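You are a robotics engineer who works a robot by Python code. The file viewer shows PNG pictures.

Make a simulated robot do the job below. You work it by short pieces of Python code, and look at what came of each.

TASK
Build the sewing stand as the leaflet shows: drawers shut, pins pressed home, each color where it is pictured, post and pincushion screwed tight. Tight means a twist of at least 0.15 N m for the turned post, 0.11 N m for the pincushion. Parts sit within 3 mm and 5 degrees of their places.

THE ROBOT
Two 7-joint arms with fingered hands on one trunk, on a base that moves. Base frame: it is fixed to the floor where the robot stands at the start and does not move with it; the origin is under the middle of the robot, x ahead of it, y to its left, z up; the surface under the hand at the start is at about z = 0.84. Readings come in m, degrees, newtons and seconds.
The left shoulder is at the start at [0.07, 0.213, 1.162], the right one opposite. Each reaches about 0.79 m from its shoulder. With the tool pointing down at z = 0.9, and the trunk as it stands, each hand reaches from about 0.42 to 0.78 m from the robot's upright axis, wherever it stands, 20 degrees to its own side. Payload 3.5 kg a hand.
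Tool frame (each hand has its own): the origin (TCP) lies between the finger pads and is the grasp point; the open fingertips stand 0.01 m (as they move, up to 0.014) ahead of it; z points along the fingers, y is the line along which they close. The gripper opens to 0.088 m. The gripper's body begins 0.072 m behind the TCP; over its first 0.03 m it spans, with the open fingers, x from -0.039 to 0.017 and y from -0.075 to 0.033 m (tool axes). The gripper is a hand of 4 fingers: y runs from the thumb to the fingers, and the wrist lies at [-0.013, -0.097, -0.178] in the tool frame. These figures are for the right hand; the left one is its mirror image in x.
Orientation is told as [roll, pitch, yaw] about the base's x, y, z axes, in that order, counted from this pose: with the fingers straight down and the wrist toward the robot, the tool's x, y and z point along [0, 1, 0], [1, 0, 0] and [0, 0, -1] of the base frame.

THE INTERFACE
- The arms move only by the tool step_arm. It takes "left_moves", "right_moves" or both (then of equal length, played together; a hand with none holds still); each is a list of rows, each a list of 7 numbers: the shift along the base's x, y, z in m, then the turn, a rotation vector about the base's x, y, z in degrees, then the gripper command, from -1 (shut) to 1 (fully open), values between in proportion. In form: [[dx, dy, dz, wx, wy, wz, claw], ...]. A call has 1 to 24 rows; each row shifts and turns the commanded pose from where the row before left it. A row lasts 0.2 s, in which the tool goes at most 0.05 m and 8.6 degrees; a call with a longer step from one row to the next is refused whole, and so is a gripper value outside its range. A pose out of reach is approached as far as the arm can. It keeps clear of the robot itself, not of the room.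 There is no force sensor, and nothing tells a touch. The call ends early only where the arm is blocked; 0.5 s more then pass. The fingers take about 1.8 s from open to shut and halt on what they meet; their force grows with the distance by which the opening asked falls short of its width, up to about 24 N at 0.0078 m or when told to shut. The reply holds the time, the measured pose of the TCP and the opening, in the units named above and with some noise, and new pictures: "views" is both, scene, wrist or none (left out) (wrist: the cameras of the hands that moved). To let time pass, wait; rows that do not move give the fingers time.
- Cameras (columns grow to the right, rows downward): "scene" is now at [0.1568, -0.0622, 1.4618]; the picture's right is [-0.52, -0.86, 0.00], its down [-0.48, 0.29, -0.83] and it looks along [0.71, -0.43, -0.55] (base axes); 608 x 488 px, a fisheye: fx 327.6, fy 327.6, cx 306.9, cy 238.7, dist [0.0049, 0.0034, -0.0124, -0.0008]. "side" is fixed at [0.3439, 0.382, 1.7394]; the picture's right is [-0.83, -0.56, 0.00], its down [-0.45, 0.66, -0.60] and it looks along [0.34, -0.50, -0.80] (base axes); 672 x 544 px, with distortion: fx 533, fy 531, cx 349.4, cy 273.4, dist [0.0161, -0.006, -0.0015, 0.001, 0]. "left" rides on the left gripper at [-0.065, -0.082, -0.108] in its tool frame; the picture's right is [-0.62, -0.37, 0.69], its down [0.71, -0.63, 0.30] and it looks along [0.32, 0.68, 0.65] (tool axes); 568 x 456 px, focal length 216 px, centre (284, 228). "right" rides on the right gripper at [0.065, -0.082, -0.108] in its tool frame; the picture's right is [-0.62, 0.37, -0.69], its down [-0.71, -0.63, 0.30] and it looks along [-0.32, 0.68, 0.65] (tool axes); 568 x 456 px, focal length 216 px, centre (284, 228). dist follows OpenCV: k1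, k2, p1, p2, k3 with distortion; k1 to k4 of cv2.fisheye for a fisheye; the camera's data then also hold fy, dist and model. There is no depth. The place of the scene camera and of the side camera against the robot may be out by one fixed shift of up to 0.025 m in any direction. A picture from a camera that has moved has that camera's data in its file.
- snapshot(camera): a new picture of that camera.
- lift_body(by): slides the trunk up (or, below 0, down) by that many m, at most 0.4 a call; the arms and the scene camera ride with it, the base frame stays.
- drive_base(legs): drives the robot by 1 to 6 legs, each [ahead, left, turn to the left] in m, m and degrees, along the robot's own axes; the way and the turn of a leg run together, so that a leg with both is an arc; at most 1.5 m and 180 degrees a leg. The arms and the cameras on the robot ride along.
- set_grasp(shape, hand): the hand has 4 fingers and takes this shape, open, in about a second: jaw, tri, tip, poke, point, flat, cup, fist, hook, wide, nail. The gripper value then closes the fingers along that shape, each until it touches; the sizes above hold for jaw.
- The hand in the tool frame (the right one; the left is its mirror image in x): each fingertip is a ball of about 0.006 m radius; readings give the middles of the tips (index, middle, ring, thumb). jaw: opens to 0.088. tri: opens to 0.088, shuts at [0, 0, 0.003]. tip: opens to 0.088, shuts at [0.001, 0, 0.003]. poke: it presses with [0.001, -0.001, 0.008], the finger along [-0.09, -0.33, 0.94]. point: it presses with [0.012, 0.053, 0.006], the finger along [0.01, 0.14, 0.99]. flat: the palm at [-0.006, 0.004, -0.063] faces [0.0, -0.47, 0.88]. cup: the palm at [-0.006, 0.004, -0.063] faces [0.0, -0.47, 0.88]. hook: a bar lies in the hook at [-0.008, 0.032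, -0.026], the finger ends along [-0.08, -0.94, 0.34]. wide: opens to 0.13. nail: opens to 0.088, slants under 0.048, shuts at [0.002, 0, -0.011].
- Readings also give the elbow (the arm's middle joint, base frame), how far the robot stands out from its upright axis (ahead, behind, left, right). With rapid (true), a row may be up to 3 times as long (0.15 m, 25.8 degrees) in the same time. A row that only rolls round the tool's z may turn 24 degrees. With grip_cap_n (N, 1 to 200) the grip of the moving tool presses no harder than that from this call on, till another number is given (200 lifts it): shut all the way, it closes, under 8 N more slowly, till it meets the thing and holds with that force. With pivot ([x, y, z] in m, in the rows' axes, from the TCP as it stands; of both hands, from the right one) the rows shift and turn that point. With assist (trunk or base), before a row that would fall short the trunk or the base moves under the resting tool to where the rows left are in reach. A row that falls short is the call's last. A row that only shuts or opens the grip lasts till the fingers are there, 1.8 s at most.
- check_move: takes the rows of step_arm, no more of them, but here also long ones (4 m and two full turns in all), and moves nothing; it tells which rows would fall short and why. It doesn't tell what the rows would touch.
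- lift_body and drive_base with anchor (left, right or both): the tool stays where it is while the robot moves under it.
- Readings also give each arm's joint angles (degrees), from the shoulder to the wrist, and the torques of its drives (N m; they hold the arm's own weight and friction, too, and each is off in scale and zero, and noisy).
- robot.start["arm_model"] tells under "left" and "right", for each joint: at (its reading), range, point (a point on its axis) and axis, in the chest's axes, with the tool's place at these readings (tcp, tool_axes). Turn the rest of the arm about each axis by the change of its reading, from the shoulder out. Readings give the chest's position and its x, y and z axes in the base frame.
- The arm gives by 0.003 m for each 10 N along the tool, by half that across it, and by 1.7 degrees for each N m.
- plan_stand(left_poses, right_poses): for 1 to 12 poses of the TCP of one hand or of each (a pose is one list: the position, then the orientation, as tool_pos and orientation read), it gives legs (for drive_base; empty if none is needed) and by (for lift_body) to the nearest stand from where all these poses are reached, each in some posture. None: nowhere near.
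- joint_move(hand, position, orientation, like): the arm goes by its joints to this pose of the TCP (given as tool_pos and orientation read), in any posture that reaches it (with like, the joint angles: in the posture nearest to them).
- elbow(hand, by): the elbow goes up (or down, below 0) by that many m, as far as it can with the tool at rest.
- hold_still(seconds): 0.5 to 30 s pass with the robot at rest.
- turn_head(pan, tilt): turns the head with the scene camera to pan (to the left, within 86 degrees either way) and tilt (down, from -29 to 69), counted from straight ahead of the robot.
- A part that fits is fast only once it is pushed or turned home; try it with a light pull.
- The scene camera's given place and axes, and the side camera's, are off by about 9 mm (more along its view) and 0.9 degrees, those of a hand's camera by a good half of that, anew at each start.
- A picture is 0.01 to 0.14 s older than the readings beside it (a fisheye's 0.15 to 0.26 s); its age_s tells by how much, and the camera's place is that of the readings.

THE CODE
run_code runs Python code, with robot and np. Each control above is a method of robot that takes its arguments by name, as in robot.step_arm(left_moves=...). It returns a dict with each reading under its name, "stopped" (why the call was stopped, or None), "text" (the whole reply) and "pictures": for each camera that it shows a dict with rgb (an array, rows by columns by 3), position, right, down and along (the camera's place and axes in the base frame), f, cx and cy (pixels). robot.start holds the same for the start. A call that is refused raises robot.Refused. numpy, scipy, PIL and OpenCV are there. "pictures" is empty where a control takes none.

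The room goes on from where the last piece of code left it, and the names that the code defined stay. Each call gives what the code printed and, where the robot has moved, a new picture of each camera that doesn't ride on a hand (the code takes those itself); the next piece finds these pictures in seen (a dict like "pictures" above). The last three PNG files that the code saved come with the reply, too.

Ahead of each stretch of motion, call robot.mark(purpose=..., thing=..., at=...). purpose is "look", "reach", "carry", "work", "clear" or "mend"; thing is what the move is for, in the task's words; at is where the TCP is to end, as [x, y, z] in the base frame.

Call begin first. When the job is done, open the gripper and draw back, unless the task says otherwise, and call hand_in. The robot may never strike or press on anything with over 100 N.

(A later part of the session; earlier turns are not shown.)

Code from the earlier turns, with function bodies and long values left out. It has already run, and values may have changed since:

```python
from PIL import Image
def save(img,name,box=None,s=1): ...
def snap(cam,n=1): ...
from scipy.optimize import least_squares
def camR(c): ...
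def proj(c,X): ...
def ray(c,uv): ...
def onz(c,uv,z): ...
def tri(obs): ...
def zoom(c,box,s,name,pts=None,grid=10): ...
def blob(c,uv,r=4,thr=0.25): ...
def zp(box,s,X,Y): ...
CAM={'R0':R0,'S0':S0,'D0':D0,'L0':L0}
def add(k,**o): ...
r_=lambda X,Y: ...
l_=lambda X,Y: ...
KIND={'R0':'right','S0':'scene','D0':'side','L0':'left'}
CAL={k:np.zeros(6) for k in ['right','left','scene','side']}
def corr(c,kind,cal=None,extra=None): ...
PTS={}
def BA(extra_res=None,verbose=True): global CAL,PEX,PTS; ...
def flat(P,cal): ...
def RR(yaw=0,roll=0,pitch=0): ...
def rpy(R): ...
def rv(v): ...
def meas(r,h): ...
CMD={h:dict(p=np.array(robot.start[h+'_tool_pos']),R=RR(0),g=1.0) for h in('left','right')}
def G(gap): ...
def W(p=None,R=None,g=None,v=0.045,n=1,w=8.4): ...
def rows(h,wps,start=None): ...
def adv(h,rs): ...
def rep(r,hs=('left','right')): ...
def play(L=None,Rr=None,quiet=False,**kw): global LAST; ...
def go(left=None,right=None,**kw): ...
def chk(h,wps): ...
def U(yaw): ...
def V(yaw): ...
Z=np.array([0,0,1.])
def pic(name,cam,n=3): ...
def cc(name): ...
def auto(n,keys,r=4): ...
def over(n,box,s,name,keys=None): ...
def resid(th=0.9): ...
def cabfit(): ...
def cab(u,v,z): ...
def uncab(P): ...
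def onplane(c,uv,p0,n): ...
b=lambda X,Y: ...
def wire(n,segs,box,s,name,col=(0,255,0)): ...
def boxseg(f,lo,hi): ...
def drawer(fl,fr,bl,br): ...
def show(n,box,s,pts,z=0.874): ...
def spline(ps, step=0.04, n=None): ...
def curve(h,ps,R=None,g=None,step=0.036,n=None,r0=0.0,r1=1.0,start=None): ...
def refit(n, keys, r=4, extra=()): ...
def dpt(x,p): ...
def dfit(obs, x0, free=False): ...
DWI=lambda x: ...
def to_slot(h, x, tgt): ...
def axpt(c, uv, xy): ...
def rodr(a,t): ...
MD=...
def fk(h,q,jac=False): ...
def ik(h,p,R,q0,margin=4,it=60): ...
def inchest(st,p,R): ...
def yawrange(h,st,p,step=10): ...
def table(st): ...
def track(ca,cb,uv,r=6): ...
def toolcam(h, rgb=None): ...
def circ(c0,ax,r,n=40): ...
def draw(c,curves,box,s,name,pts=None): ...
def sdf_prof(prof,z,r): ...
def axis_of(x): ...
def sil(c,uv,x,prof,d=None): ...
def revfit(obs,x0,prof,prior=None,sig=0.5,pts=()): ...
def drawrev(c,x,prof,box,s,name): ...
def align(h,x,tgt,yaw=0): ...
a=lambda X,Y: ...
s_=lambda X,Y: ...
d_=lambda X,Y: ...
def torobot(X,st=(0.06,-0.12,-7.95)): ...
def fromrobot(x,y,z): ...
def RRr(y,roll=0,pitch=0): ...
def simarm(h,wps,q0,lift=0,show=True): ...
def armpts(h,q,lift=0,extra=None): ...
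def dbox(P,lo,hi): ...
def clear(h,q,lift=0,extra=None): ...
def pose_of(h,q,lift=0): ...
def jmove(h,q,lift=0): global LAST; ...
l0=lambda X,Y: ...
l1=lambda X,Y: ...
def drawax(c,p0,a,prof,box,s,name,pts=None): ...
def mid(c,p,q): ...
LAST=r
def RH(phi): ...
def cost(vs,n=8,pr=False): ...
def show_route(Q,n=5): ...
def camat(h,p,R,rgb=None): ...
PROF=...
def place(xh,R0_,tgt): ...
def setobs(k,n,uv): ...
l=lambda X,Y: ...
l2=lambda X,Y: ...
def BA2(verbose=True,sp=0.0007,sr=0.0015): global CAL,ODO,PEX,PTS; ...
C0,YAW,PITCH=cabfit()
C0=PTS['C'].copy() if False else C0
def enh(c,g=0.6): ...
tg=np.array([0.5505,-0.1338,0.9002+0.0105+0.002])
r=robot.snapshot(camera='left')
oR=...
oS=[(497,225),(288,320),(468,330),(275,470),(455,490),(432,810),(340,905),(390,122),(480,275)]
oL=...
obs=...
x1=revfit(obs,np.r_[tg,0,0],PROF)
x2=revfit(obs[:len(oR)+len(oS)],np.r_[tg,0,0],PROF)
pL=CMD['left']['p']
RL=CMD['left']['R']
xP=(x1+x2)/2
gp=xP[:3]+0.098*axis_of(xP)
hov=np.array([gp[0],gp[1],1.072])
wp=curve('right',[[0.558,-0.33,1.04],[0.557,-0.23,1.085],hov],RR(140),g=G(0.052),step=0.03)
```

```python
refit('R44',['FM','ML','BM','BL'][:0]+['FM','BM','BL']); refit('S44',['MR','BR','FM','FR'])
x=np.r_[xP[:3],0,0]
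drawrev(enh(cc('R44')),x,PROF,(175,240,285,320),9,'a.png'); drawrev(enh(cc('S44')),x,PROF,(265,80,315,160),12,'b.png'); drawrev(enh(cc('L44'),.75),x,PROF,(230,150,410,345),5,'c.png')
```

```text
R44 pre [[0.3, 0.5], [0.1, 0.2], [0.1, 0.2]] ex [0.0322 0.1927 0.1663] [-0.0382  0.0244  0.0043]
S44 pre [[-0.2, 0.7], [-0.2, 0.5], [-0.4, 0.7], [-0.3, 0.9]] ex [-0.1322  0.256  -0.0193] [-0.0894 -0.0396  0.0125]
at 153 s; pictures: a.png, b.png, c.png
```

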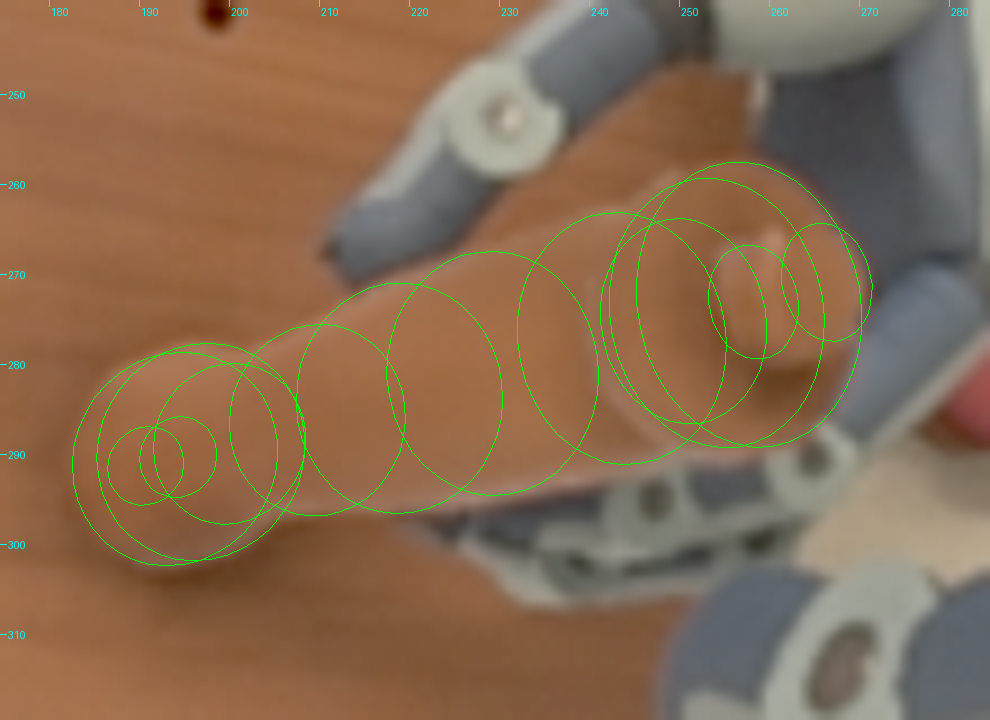

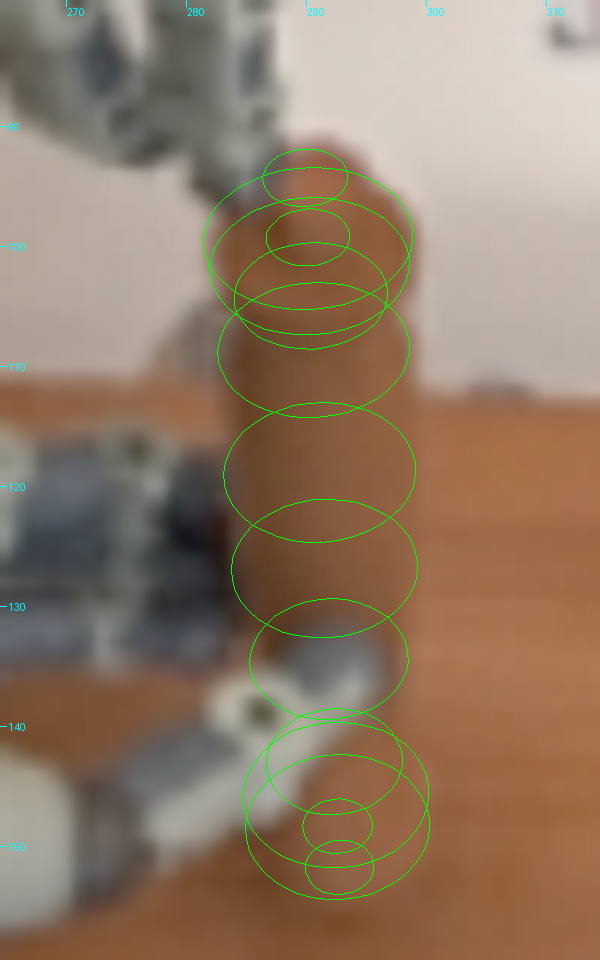

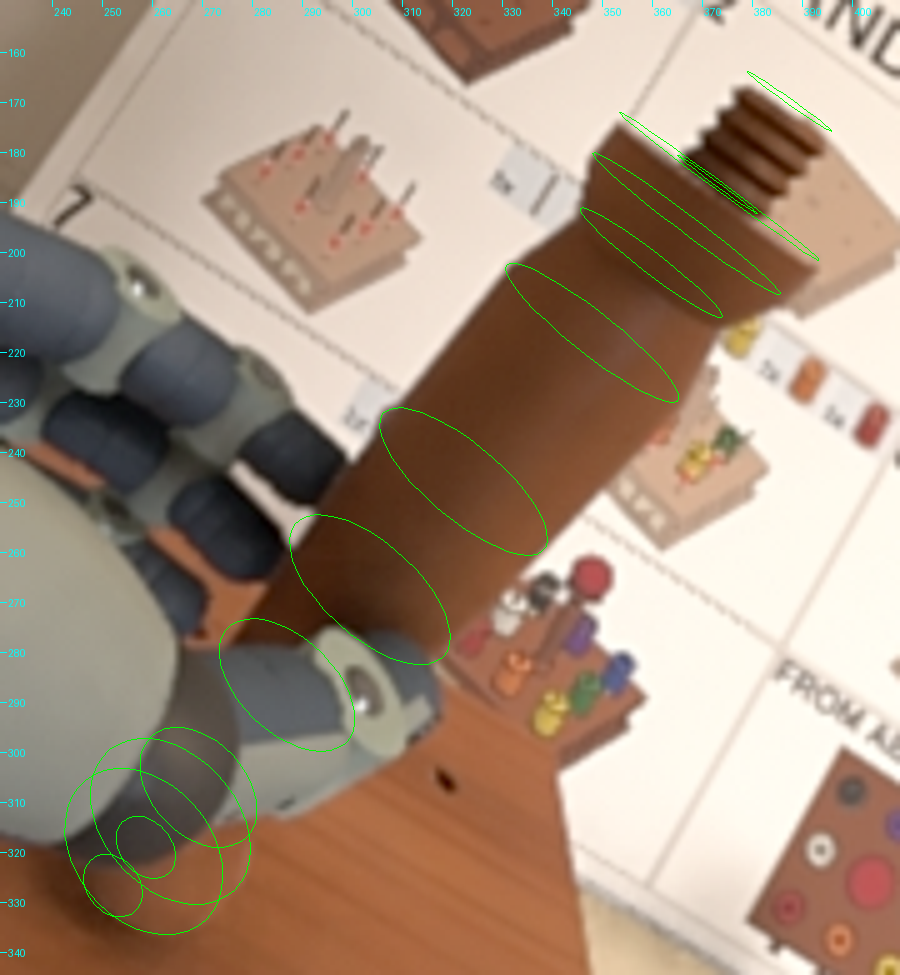

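```python
PC=np.array([0.5506,-0.1337,0.0])
g0=PC+[0,0,1.008]+0.001*RR(140)[:,0]
robot.mark(purpose='reach',thing='turned post',at=[float(v) for v in g0])
go(right=[W(g0+[0.0005,-0.001,0.045],n=1),W(g0+[0,0,0.02],n=1),W(g0+[0,0,0.006]),W(g0),W(g=G(0.017))],grip_cap_n=12)
print(LAST['right_fingertips'],LAST['left_fingertips'],LAST['left_finger_gap'])
pic('R45','right',2); pic('L45','left',2)
drawrev(cc('R45'),x,PROF,(150,170,400,370),4,'a.png'); drawrev(cc('L45'),x,PROF,(200,90,440,345),3.5,'b.png')
```

```text
right t 155.4 pos [ 0.5495 -0.1356  1.0083] rpy [0.2, -0.2, 139.7] err mm [-0.5 -1.1  0.3] deg [-0.   0.3 -0.3] gap 0.0196 q [112.1, -7.8, 35.2, 49.4, -29.2, -86.3, -91.8] tau [15.95, 2.05, 3.05, -4.08, -0.64, -0.19, 0.08]
[[0.0043, 0.0162, 0.0027], [-0.0091, 0.0153, 0.0028], [-0.0231, 0.0101, 0.0004], [-0.0002, -0.0162, 0.002]] [[-0.0044, 0.0148, 0.0031], [0.0087, 0.0151, 0.0029], [0.0229, 0.0146, 0.0004], [0.0007, -0.0161, 0.0021]] 0.0202
at 155 s; pictures: scene, side, a.png, b.png
```

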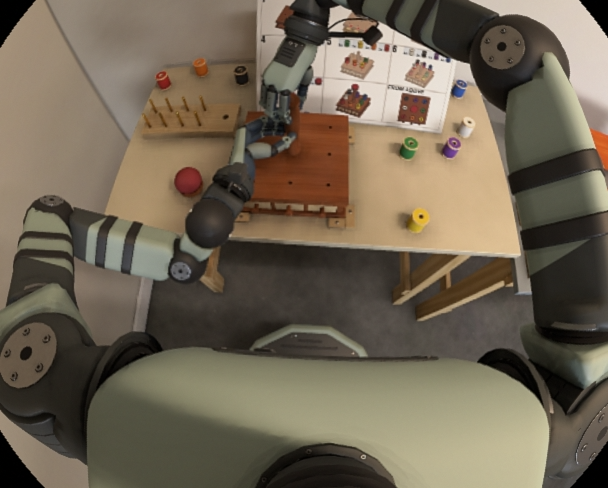

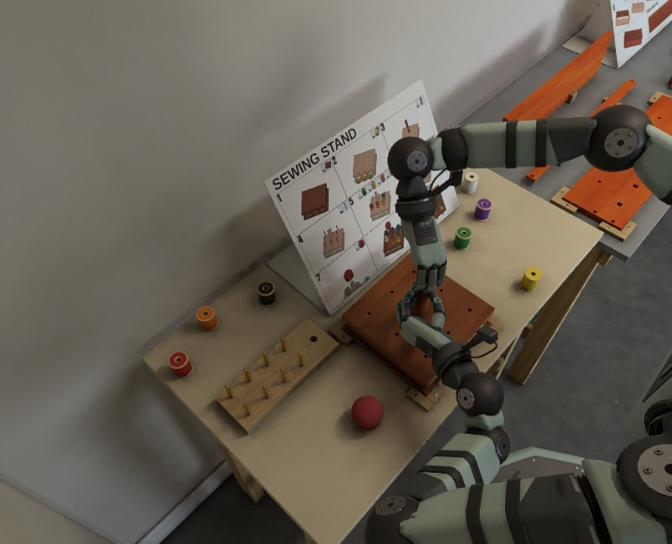

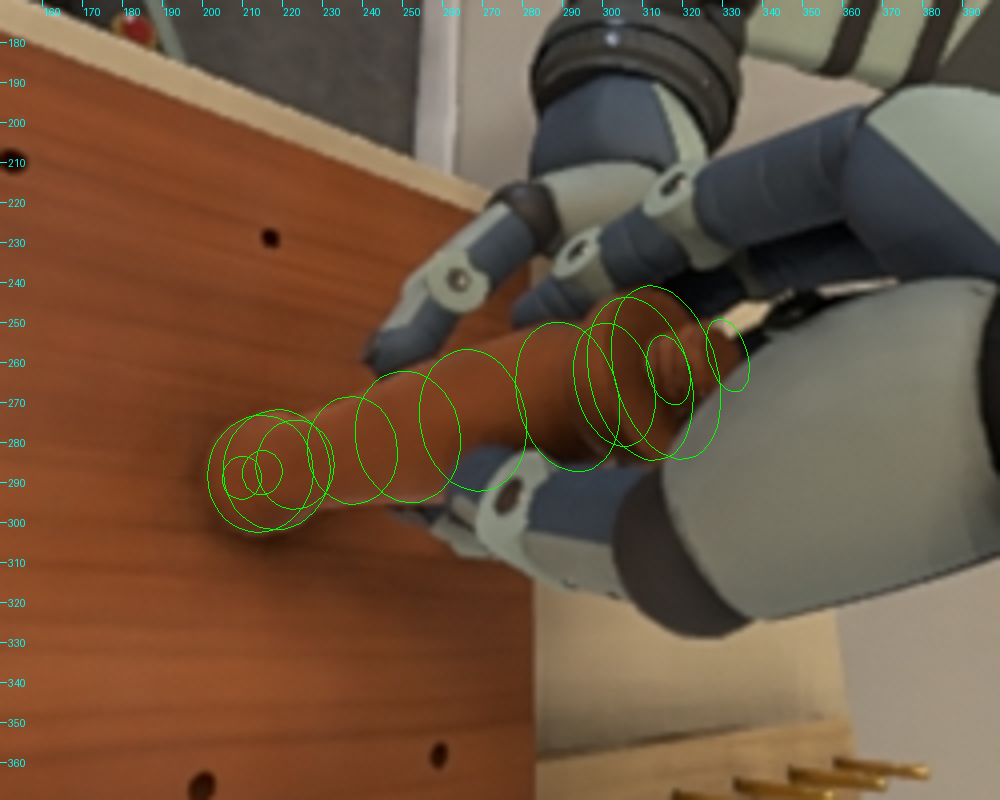

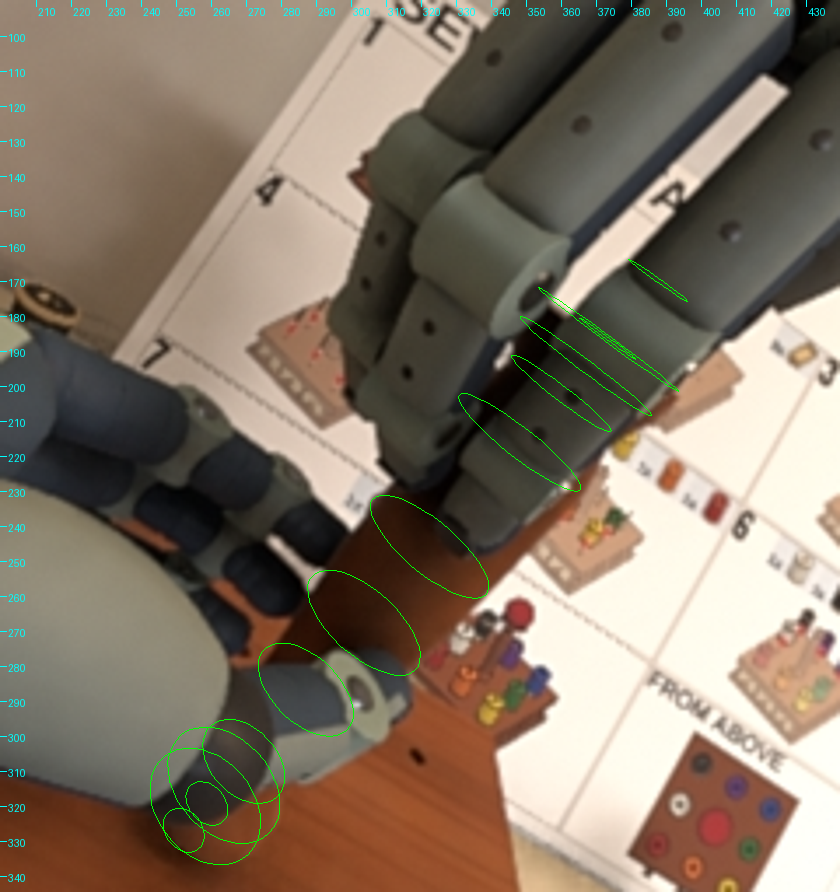

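```python
pL=CMD['left']['p'].copy(); RL=CMD['left']['R'].copy()
b1=pL-0.03*RL[:,2]; b2=pL-0.06*RL[:,2]
hovL=PTS['tf0']+[0,0,0.05]
wl=[W(pL-0.008*RL[:,2],g=G(0.035)),W(b1)]
wl+=curve('left',[b2+[0.002,0,0.002],[0.56,0.02,1.01],[0.66,0.15,1.0],hovL],RR(YAW),step=0.03,r0=0.08,start=dict(p=b1,R=RL,g=G(0.035)))
print(len(wl)); chk('left',wl)
pr=CMD['right']['p'].copy()
wr=[W(n=6),W(pr-0.0015*Z,n=2)]+[W(R=RR(140-15*(i+1)),w=16) for i in range(11)]
print(robot.check_move(right_moves=rows('right',wr))['text'])
```

```text
18
every row is in reach
left fingertips at the last pose, as now bent (base frame): [[0.711, 0.18, 0.954], [0.713, 0.194, 0.954], [0.715, 0.208, 0.956], [0.681, 0.19, 0.954]]
every row is in reach
right fingertips at the last pose, as now bent (base frame): [[0.566, -0.137, 1.004], [0.559, -0.149, 1.004], [0.548, -0.16, 1.007], [0.534, -0.128, 1.004]]
at 155 s; pictures: scene, side
```

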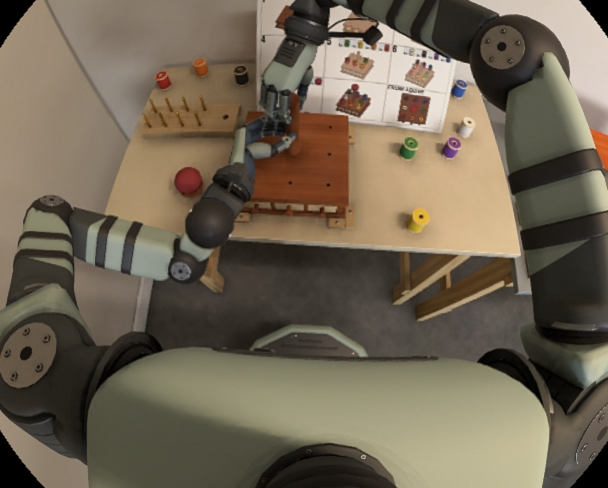

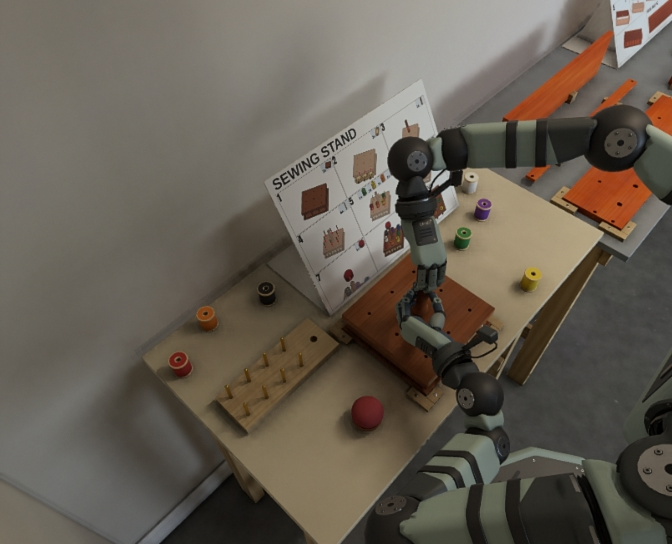

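```python
pr=PC+[0,0,1.0065]
wr=[W(n=6),W(pr,n=2)]+[W(R=RR(140-15*(i+1)),w=16) for i in range(11)]
robot.mark(purpose='work',thing='turned post',at=[float(v) for v in pr])
go(left=wl,right=wr)
print(LAST['right_fingertips'])
pic('R46','right',2); pic('S46','scene',2); pic('L46','left',3)
drawrev(cc('R46'),x,PROF,(150,170,400,370),4,'a.png'); save(CAM['L46']['rgb'],'b.png',s=1.6)
```

```text
left t 160.4 pos [0.6955 0.1874 0.9581] rpy [0.0, 0.0, -8.1] err mm [-1.2 -0.2  1.8] deg [ 0.  -0.   0.3] gap 0.0363 q [110.0, 62.1, 67.6, 84.3, 51.7, 4.4, -67.9] tau [11.72, -2.76, 7.82, 0.31, -0.84, 0.06, -0.02]
right t 160.4 pos [ 0.5496 -0.1337  1.0066] rpy [-0.1, -0.4, -25.6] err mm [-1.  -0.   0.1] deg [-0.3 -0.3 -0.6] gap 0.0187 q [131.9, -15.1, 61.2, 91.7, 69.8, -7.6, 29.8] tau [9.51, 4.39, 2.62, -2.94, 0.44, -0.34, -0.08]
[[0.0054, 0.0159, 0.0043], [-0.01, 0.0157, 0.0029], [-0.0229, 0.009, 0.0], [-0.001, -0.0168, 0.0031]]
at 160 s; pictures: scene, side, a.png, b.png
```

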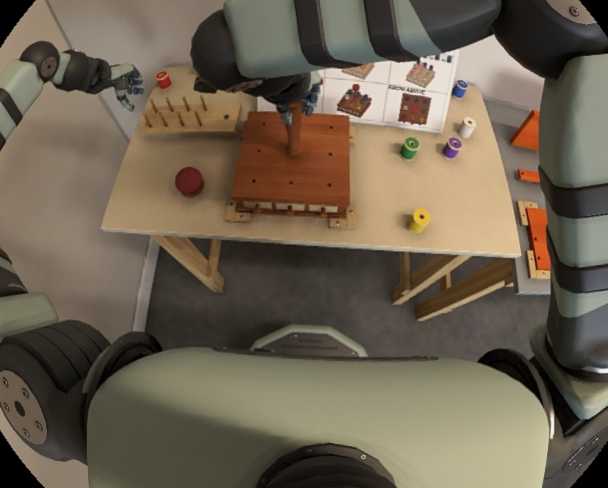

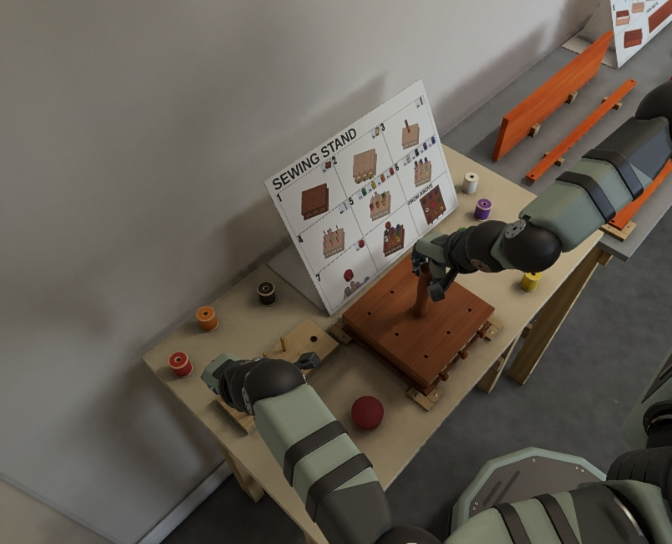

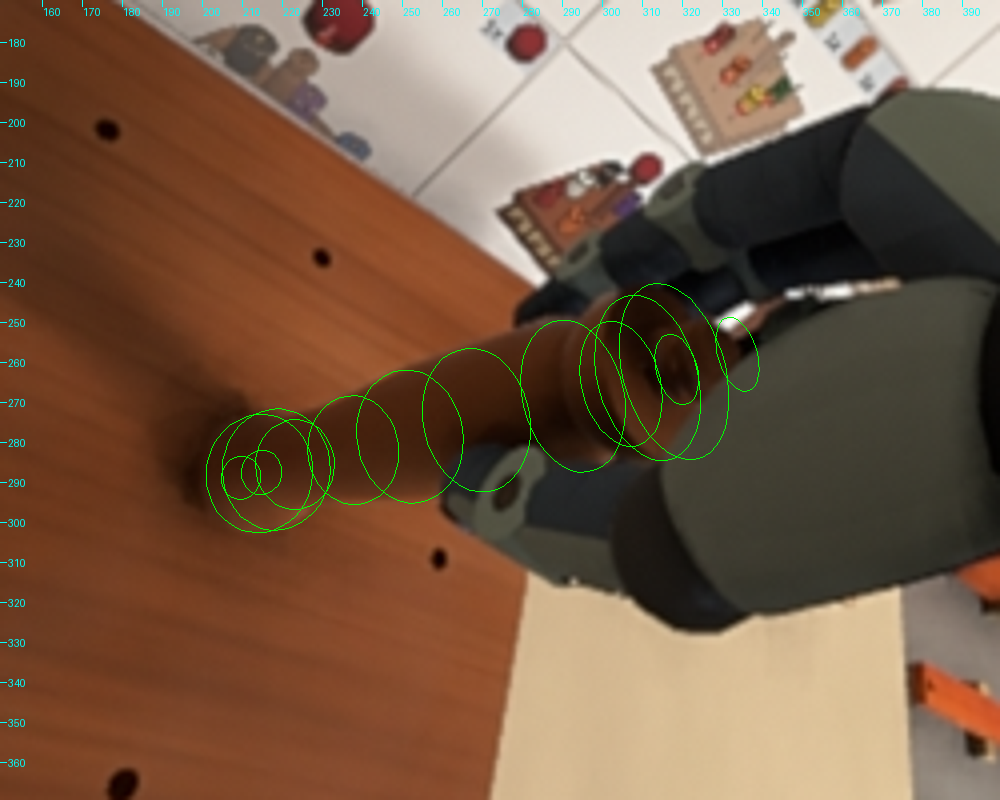

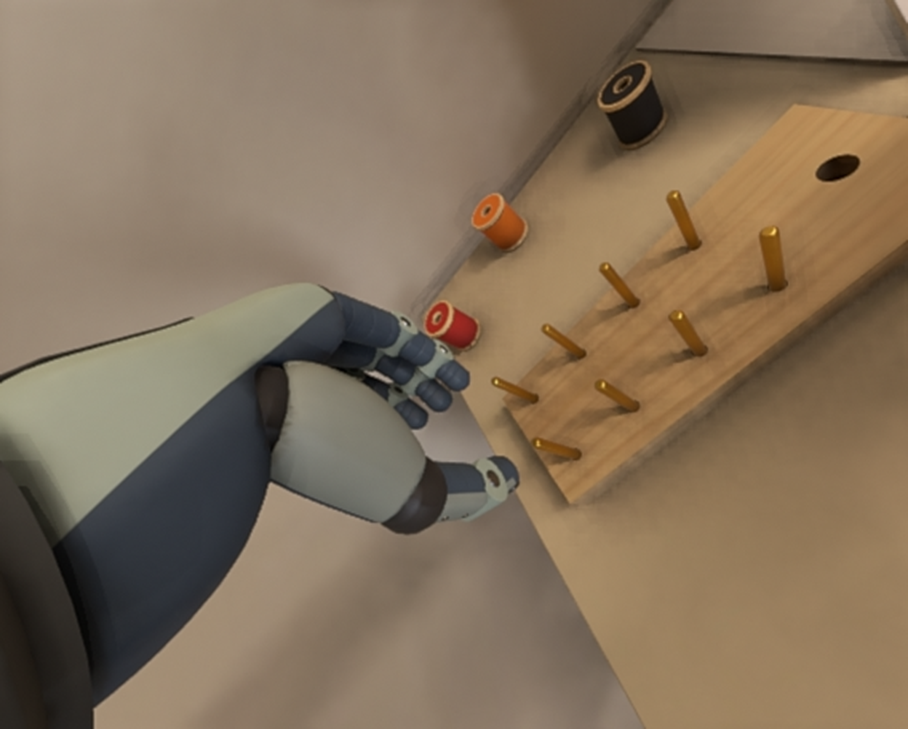

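```python
def back(h,y1,n=8,dz=0):
    y0=rpy(CMD[h]['R'])[2]
    return y0
wr=[W(g=G(0.038))]+[W(R=RR(-25+175*(i+1)/8),w=24) for i in range(8)]+[W(g=G(0.017))]+[W(pr-0.0015*(i+1)/8*Z,RR(150-22.5*(i+1)),w=24) for i in range(8)]
print(robot.check_move(right_moves=rows('right',wr))['text'])
print(LAST['left_elbow'],LAST['right_elbow'])
```

```text
every row is in reach
right fingertips at the last pose, as now bent (base frame): [[0.566, -0.138, 1.001], [0.558, -0.15, 1.002], [0.546, -0.159, 1.005], [0.535, -0.126, 1.002]]
[0.3446, 0.3036, 1.2049] [0.3267, -0.273, 1.3368]
at 160 s; pictures: scene, side
```

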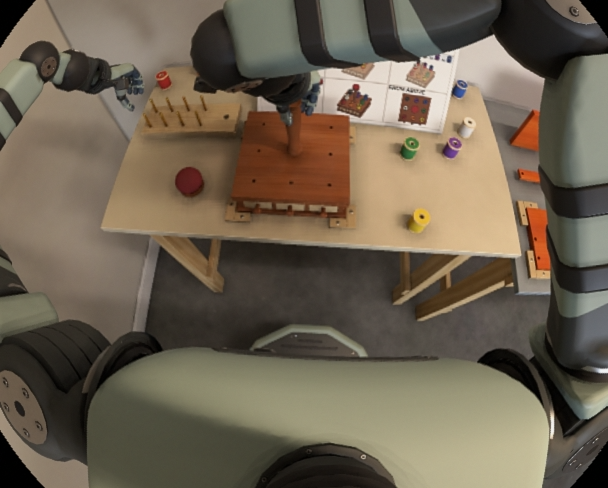

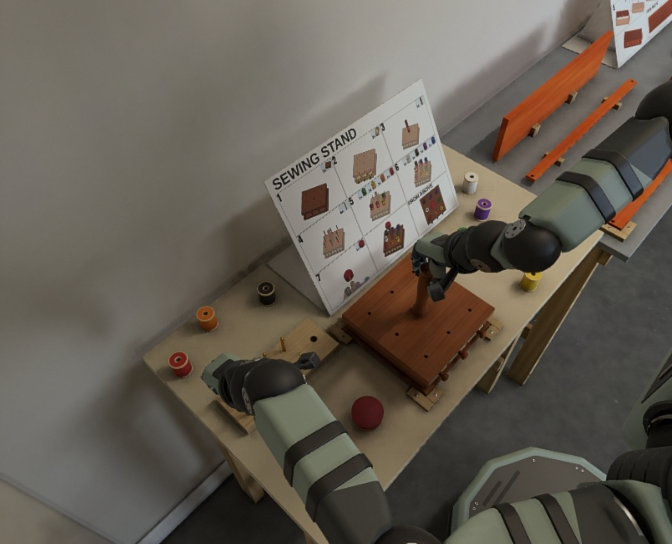

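```python
robot.mark(purpose='work',thing='turned post',at=[float(v) for v in pr])
go(right=[W(g=G(0.038))]+[W(R=RR(-25+175*(i+1)/8),w=24) for i in range(8)])
print(LAST['right_fingertips'])
pic('R47','right',2); pic('S47','scene',2)
refit('R47',['FM','BM','BL','FR']); refit('S47',['MR','BR','FM','FR','ML','FL'])
x=np.r_[PC[:2],0.9085,0,0]
drawrev(enh(cc('R47')),x,PROF,(190,220,350,320),6,'a.png'); drawrev(enh(cc('S47')),x,PROF,(265,80,315,165),11,'b.png')
```

```text
right t 164.0 pos [ 0.5492 -0.1348  1.007 ] rpy [-0.5, -0.2, 150.2] err mm [-1.4 -1.1  0.5] deg [ 0.5 -0.1  0.2] gap 0.0366 q [112.3, -11.2, 36.8, 46.6, -10.3, -92.6, -116.2] tau [14.69, 1.96, 2.92, -4.58, -0.41, -0.31, 0.11]
[[0.0049, 0.0251, 0.0047], [-0.01, 0.0252, 0.0026], [-0.0227, 0.0258, -0.0005], [-0.0001, -0.0261, 0.0031]]
R47 pre [[1.6, -0.6], [2.5, -1.7], [2.1, -1.7], [2.0, -0.4]] ex [ 0.9392 -0.305   0.9728] [ 0.1135  0.1357 -0.0739]
S47 pre [[-0.7, 0.5], [-0.5, 0.5], [-0.9, 0.4], [-1.2, 0.6], [-0.8, 1.4], [-1.1, 0.5]] ex [-0.343   0.1627 -0.0034] [-0.0803 -0.1194  0.0007]
at 164 s; pictures: scene, side, a.png, b.png
```

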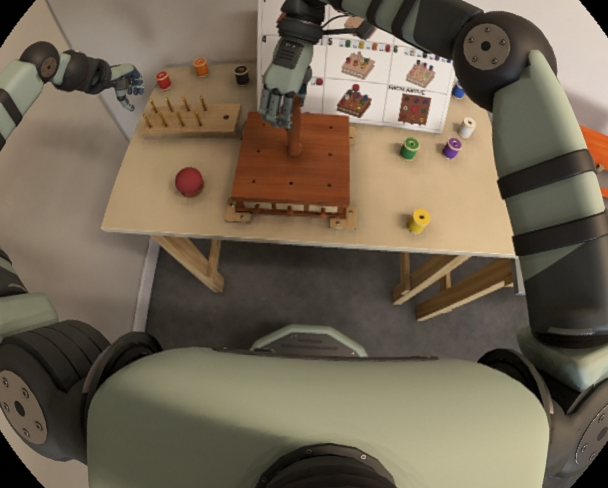

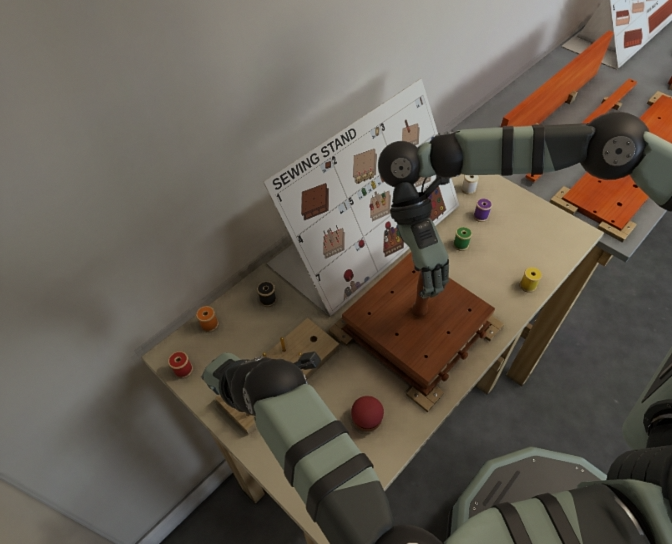

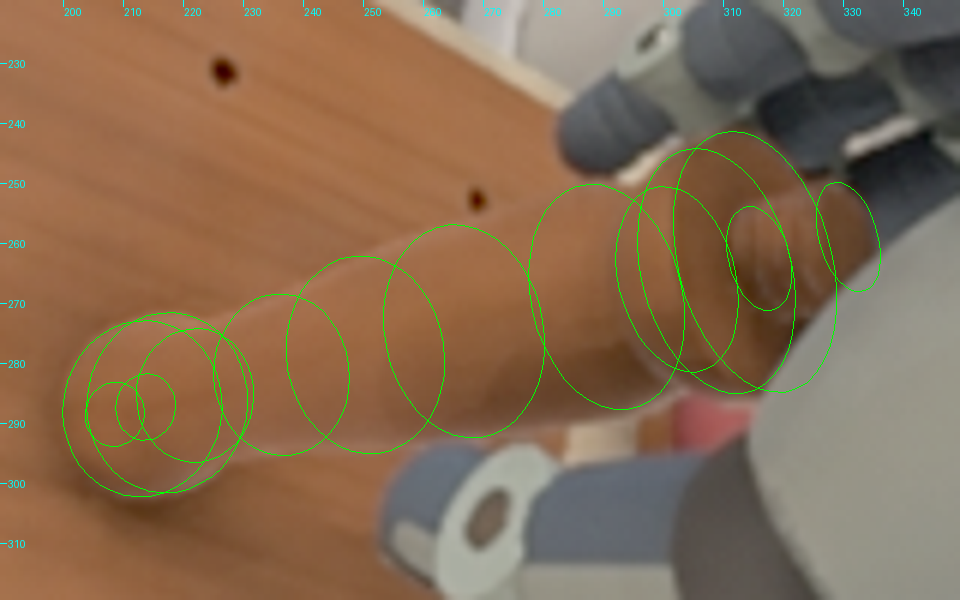

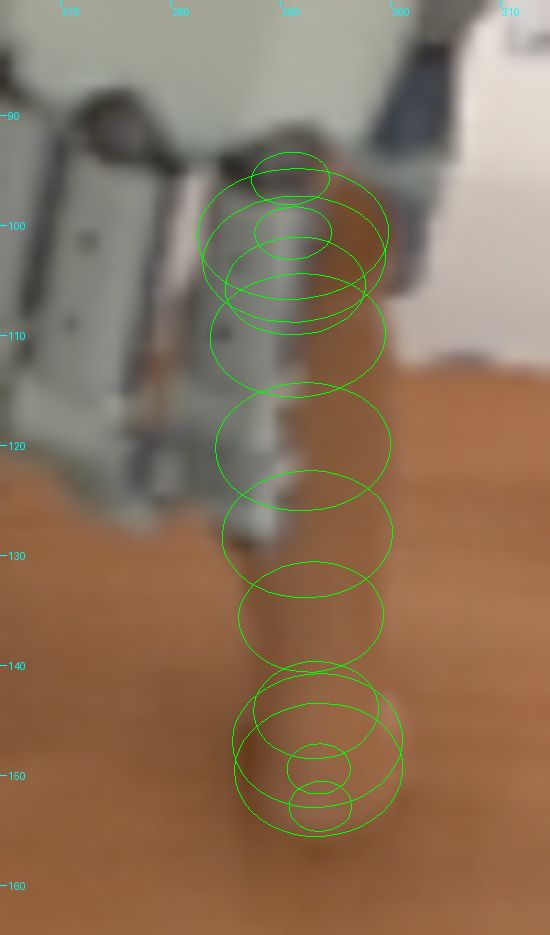

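```python
HEL=True
def fwd(h,y0,y1,dz,g,n=8,**kw):
    global HEL
    p0=CMD[h]['p'].copy()
    if HEL:
        try: return go(**{h:[W(g=g)]+[W(p0-dz*(i+1)/n*Z,RR(y0+(y1-y0)*(i+1)/n),w=24) for i in range(n)]},**kw)
        except robot.Refused as e: print('refused',e); HEL=False
    return go(**{h:[W(g=g),W(p0-dz*Z)]+[W(R=RR(y0+(y1-y0)*(i+1)/n),w=24) for i in range(n)]},**kw)
def bwd(h,y0,y1,g,n=8): return [W(g=g)]+[W(R=RR(y0+(y1-y0)*(i+1)/n),w=24) for i in range(n)]
fwd('right',150,-30,0.0015,G(0.017))
print(LAST['right_fingertips'])
pic('R48','right',2)
refit('R48',['BM','BL','MR','ML'])
x=np.r_[PC[:2],0.9068,0,0]
drawrev(enh(cc('R48')),x,PROF,(190,220,350,320),6,'a.png')
```

```text
right t 166.9 pos [ 0.5507 -0.1333  1.0042] rpy [0.0, -0.3, -30.2] err mm [ 0.1  0.4 -0.8] deg [-0.2 -0.3 -0.2] gap 0.0198 q [131.1, -17.1, 61.0, 88.8, 72.1, -9.5, 32.6] tau [10.21, 5.7, 2.3, -2.59, 0.62, -0.02, -0.03]
[[0.0049, 0.0148, 0.0037], [-0.0105, 0.0163, 0.0024], [-0.0232, 0.0107, -0.0006], [0.0, -0.0168, 0.0025]]
R48 pre [[-0.4, -0.1], [-0.7, -0.1], [-0.9, 0.0], [-0.7, -0.3]] ex [-0.3993 -0.075   0.0702] [-0.0114 -0.0487  0.0546]
at 167 s; pictures: scene, side, a.png
```

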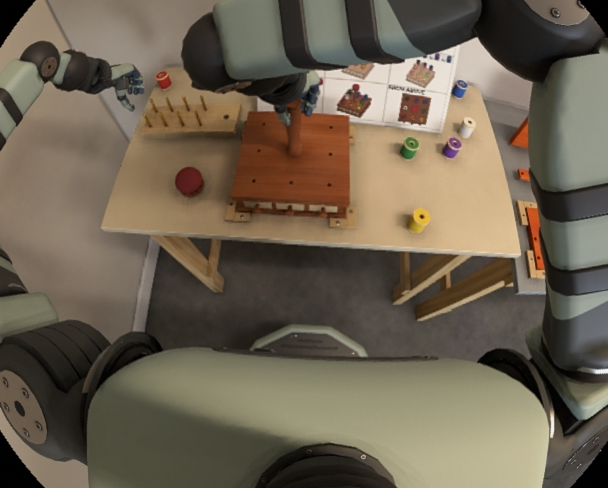

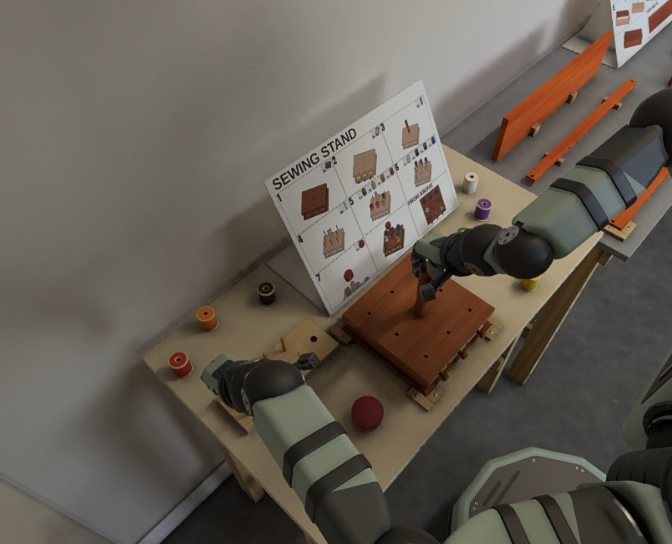

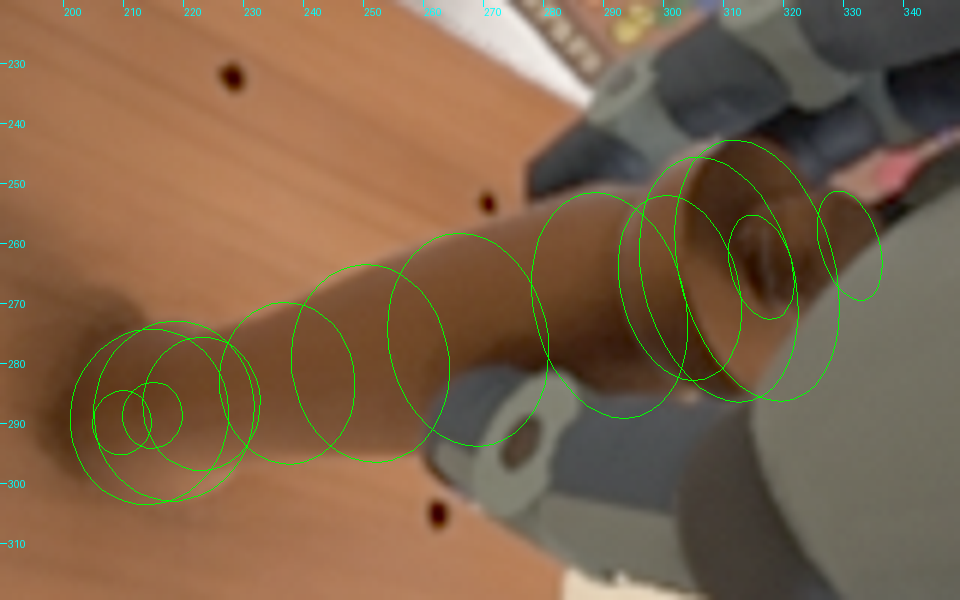

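```python
def stroke(h,ya,yb,dz,gc,go_,n=8,**kw):
    p0=CMD[h]['p'].copy(); y0=YNOW[h]
    wp=bwd(h,y0,ya,go_,n)+[W(g=gc)]+[W(p0-dz*(i+1)/n*Z,RR(ya+(yb-ya)*(i+1)/n),w=24) for i in range(n)]
    r=go(**{h:wp},**kw); YNOW[h]=yb; return r
YNOW={'right':-30,'left':YAW}
for k in range(2):
    robot.mark(purpose='work',thing='turned post',at=[float(v) for v in CMD['right']['p']-0.0015*Z])
    r=stroke('right',150,-30,0.0015,G(0.017),G(0.038))
    print(r['right_fingertips'])
    if r['right_joint torques'][6]>0.08: break
pic('R49','right',2)
refit('R49',['BM','BL','MR','ML'])
x=np.r_[PC[:2],CMD['right']['p'][2]-0.0982,0,0]; print(x)
drawrev(enh(cc('R49')),x,PROF,(190,220,350,320),6,'a.png')
```

```text
right t 173.0 pos [ 0.5501 -0.1343  1.0044] rpy [-0.1, 0.0, -30.3] err mm [-0.5 -0.6  0.9] deg [-0.1  0.1 -0.3] gap 0.0204 q [130.4, -16.8, 61.5, 88.5, 72.9, -9.2, 32.1] tau [10.83, 5.13, 2.05, -3.69, 0.54, 0.42, 0.06]
[[0.0049, 0.0163, 0.0025], [-0.0096, 0.0146, 0.0031], [-0.0227, 0.0107, -0.0004], [0.0, -0.0168, 0.0025]]
right t 179.3 pos [ 0.5497 -0.1333  1.002 ] rpy [0.0, -0.2, -30.1] err mm [-0.9  0.4  0. ] deg [-0.1 -0.2 -0.1] gap 0.0187 q [130.7, -16.9, 61.1, 88.8, 72.2, -9.3, 32.4] tau [10.06, 4.75, 2.9, -3.54, 0.17, 0.19, 0.03]
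[[0.0064, 0.0156, 0.0024], [-0.0092, 0.0148, 0.0031], [-0.0227, 0.0107, -0.0004], [-0.0017, -0.0167, 0.0018]]
R49 pre [[0.5, 0.4], [0.0, 0.7], [-0.2, 1.2], [0.3, 0.7]] ex [ 0.1126  0.4179 -0.0164] [-0.0763  0.0159  0.025 ]
[ 0.5506 -0.1337  0.9038  0.      0.    ]
at 179 s; pictures: scene, side, a.png
```

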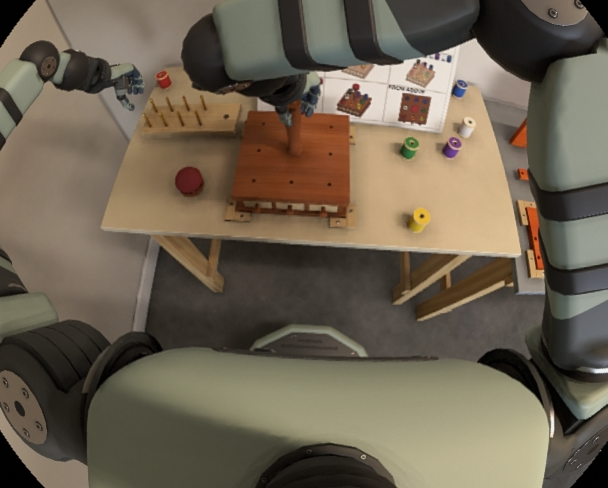

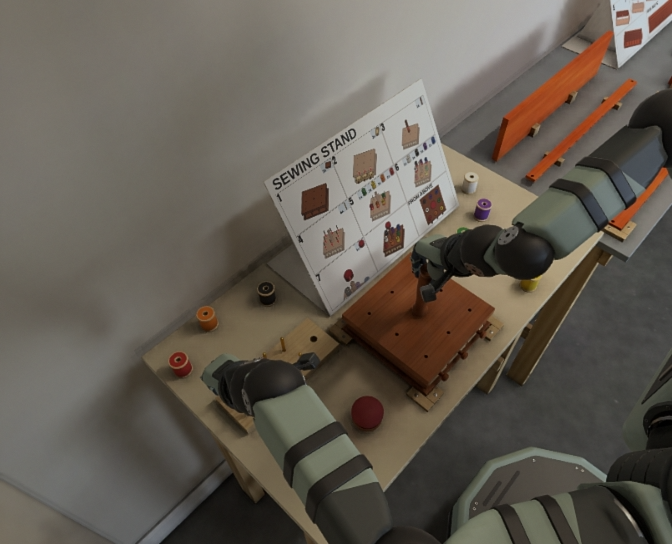

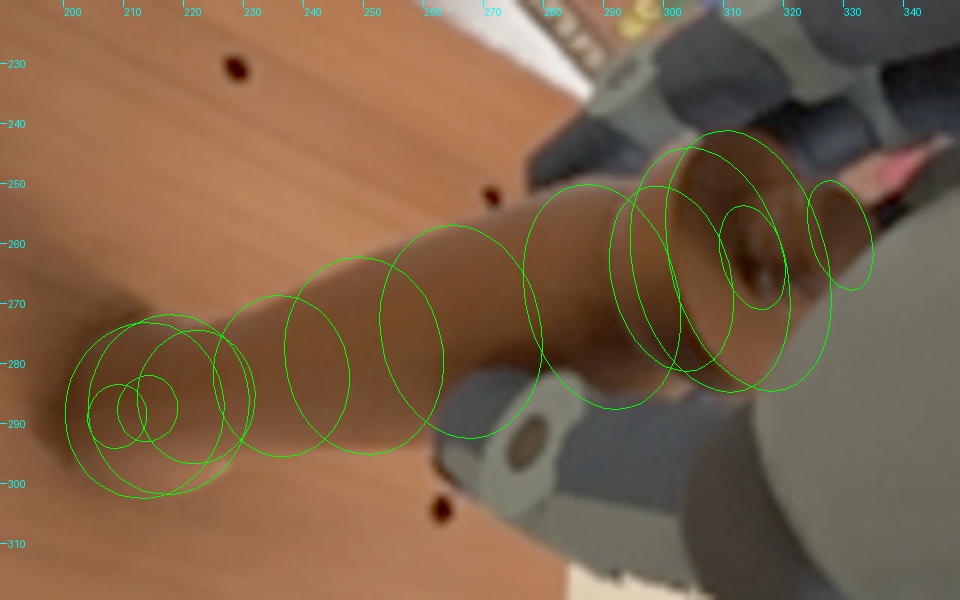

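```python
for k in range(2):
    robot.mark(purpose='work',thing='turned post',at=[float(v) for v in CMD['right']['p']-0.0015*Z])
    r=stroke('right',150,-30,0.0015,G(0.017),G(0.038))
    print(r['right_fingertips'])
    pic('R5%d'%k,'right',2)
    if r['right_joint torques'][6]>0.11: break
n='R5%d'%k
refit(n,['BM','BL','MR','ML'])
x=np.r_[PC[:2],CMD['right']['p'][2]-0.0982,0,0]; print(x)
drawrev(enh(cc(n)),x,PROF,(190,220,350,320),6,'a.png')
pic('S51','scene',3); pic('D51','side',3)
zoom(enh(cc('D51')),(395,265,455,330),12,'b.png')
```

```text
right t 185.6 pos [ 0.5491 -0.1348  0.9994] rpy [-0.1, -0.2, -30.2] err mm [-1.5 -1.1 -1.1] deg [-0.2 -0.1 -0.2] gap 0.0183 q [130.4, -16.9, 61.1, 88.9, 72.5, -9.1, 32.5] tau [11.75, 4.69, 3.55, -3.73, 0.01, 0.15, 0.06]
[[0.0053, 0.0156, 0.0046], [-0.0098, 0.0157, 0.0038], [-0.0233, 0.0084, -0.0002], [-0.0001, -0.0186, 0.0017]]
right t 191.9 pos [ 0.5495 -0.1354  0.9993] rpy [0.1, -0.4, -29.7] err mm [-1.1 -1.7  0.3] deg [-0.1 -0.4  0.3] gap 0.0199 q [130.5, -16.9, 60.6, 89.7, 71.5, -8.5, 33.0] tau [10.5, 4.73, 2.89, -3.47, 0.3, 0.3, 0.08]
[[0.0047, 0.0164, 0.003], [-0.0106, 0.0139, 0.0028], [-0.0234, 0.0113, -0.0008], [-0.0011, -0.0163, 0.0008]]
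R51 pre [[-0.3, -0.3], [-0.7, -0.3], [-1.0, 1.4], [-0.5, -0.5]] ex [-0.3224 -0.1437  0.0143] [-0.021  -0.0455  0.105 ]
[ 0.5506 -0.1337  0.9008  0.      0.    ]
at 192 s; pictures: scene, side, a.png, b.png
```

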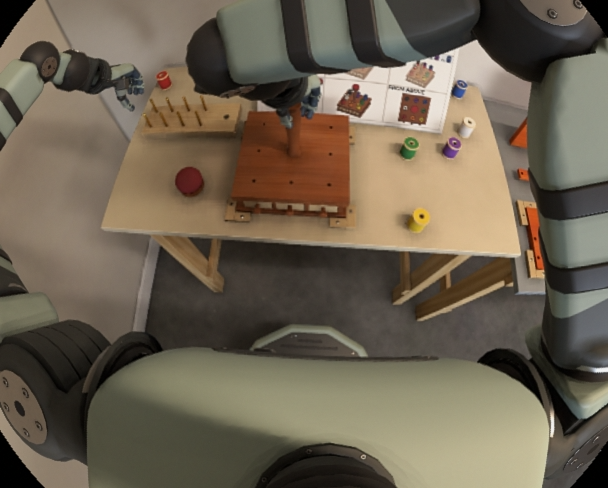

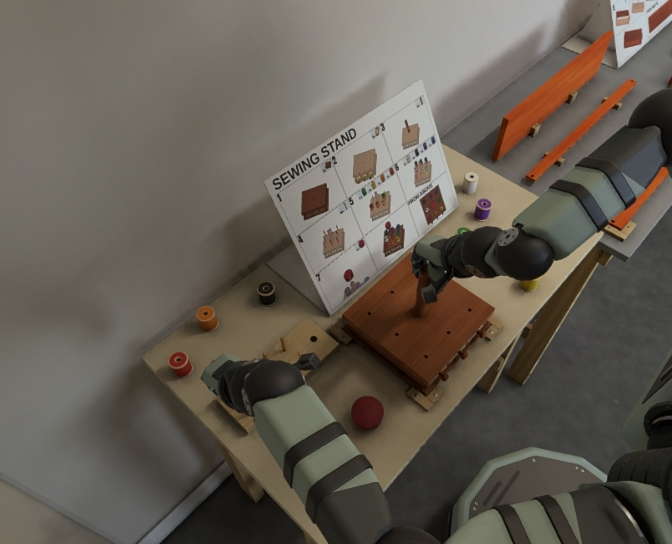

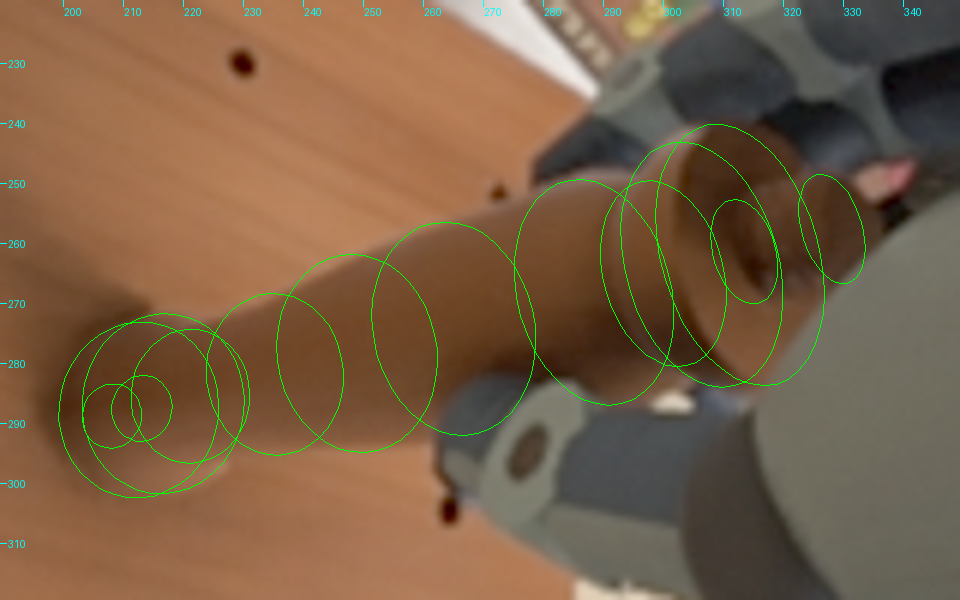

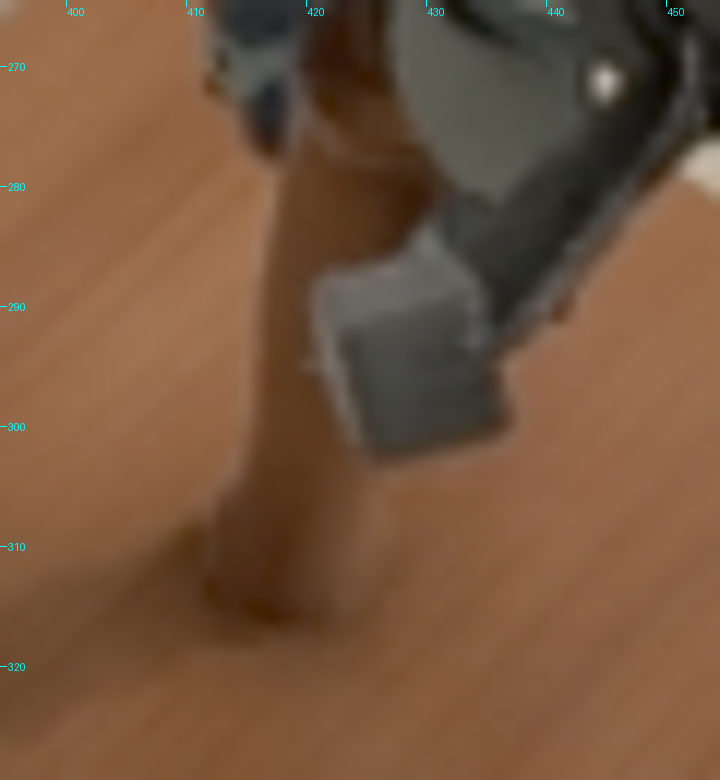

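```python
ps=[robot.snapshot(camera='right')['pictures']['right'] for i in range(3)]
for q in ps: print(np.round(q['position'],4),np.round(q['along'],4))
def pnp(n,keys,r=4):
    c=cc(n); X=np.array([PTS[k] for k in keys]); uv=np.array([blob(c,proj(c,PTS[k])[0],r) for k in keys])
    s=least_squares(lambda e:np.r_[((proj(corr(CAM[n],KIND[n],CAL,e),X)-uv)/0.2).ravel(),e/np.array([.002]*3+[.005]*3)],np.zeros(6),x_scale=.001,loss='soft_l1')
    return corr(CAM[n],KIND[n],CAL,s.x),s.fun[:-6]*.2
for n in['R46','R48','R49','R50','R51']:
    if n=='R50': refit(n,['BM','BL','MR','ML'])
    c,res=pnp(n,['BM','BL','MR','ML','FL'][:4]); a=c['along']
    print(n,np.round(c['position'],4),'az',round(np.degrees(np.arctan2(a[1],a[0])),2),np.round(res,1))
ims=[Image.fromarray(enh(CAM[n])['rgb']).crop((270,230,345,310)).resize((450,480),Image.BICUBIC) for n in['R48','R49','R50','R51']]
M=Image.new('RGB',(900,960))
for i,im in enumerate(ims): M.paste(im,(450*(i%2),480*(i//2)))
M.save('a.png')
```

```text
[ 0.5108 -0.0373  1.1078] [ 0.4352 -0.6209 -0.6519]
[ 0.5108 -0.0373  1.1078] [ 0.4352 -0.6209 -0.6519]
[ 0.5108 -0.0373  1.1078] [ 0.4352 -0.6209 -0.6519]
R46 [ 0.5054 -0.0368  1.1097] az -50.91 [ 0.3  0.  -0.1  0.  -0.  -0.   0.   0. ]
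R48 [ 0.5145 -0.0326  1.1082] az -55.58 [ 0.2 -0.  -0.2  0.  -0.1  0.   0.1 -0. ]
R49 [ 0.5132 -0.034   1.106 ] az -55.44 [ 0.3 -0.3 -0.3  0.  -0.2  0.2  0.2 -0. ]
R50 pre [[0.3, -0.1], [-0.1, 0.2], [0.5, 1.7], [0.2, 0.1]] ex [ 0.2202  0.0053 -0.3819] [-0.0305  0.0323 -0.0162]
R50 [ 0.5153 -0.0342  1.1051] az -56.0 [-0.  -0.2 -0.3  0.1  0.   1.3  0.2 -0.1]
R51 [ 0.5125 -0.0355  1.103 ] az -55.09 [ 0.1 -0.3 -0.4  0.  -0.1  1.2  0.3 -0. ]
at 192 s; pictures: a.png
```

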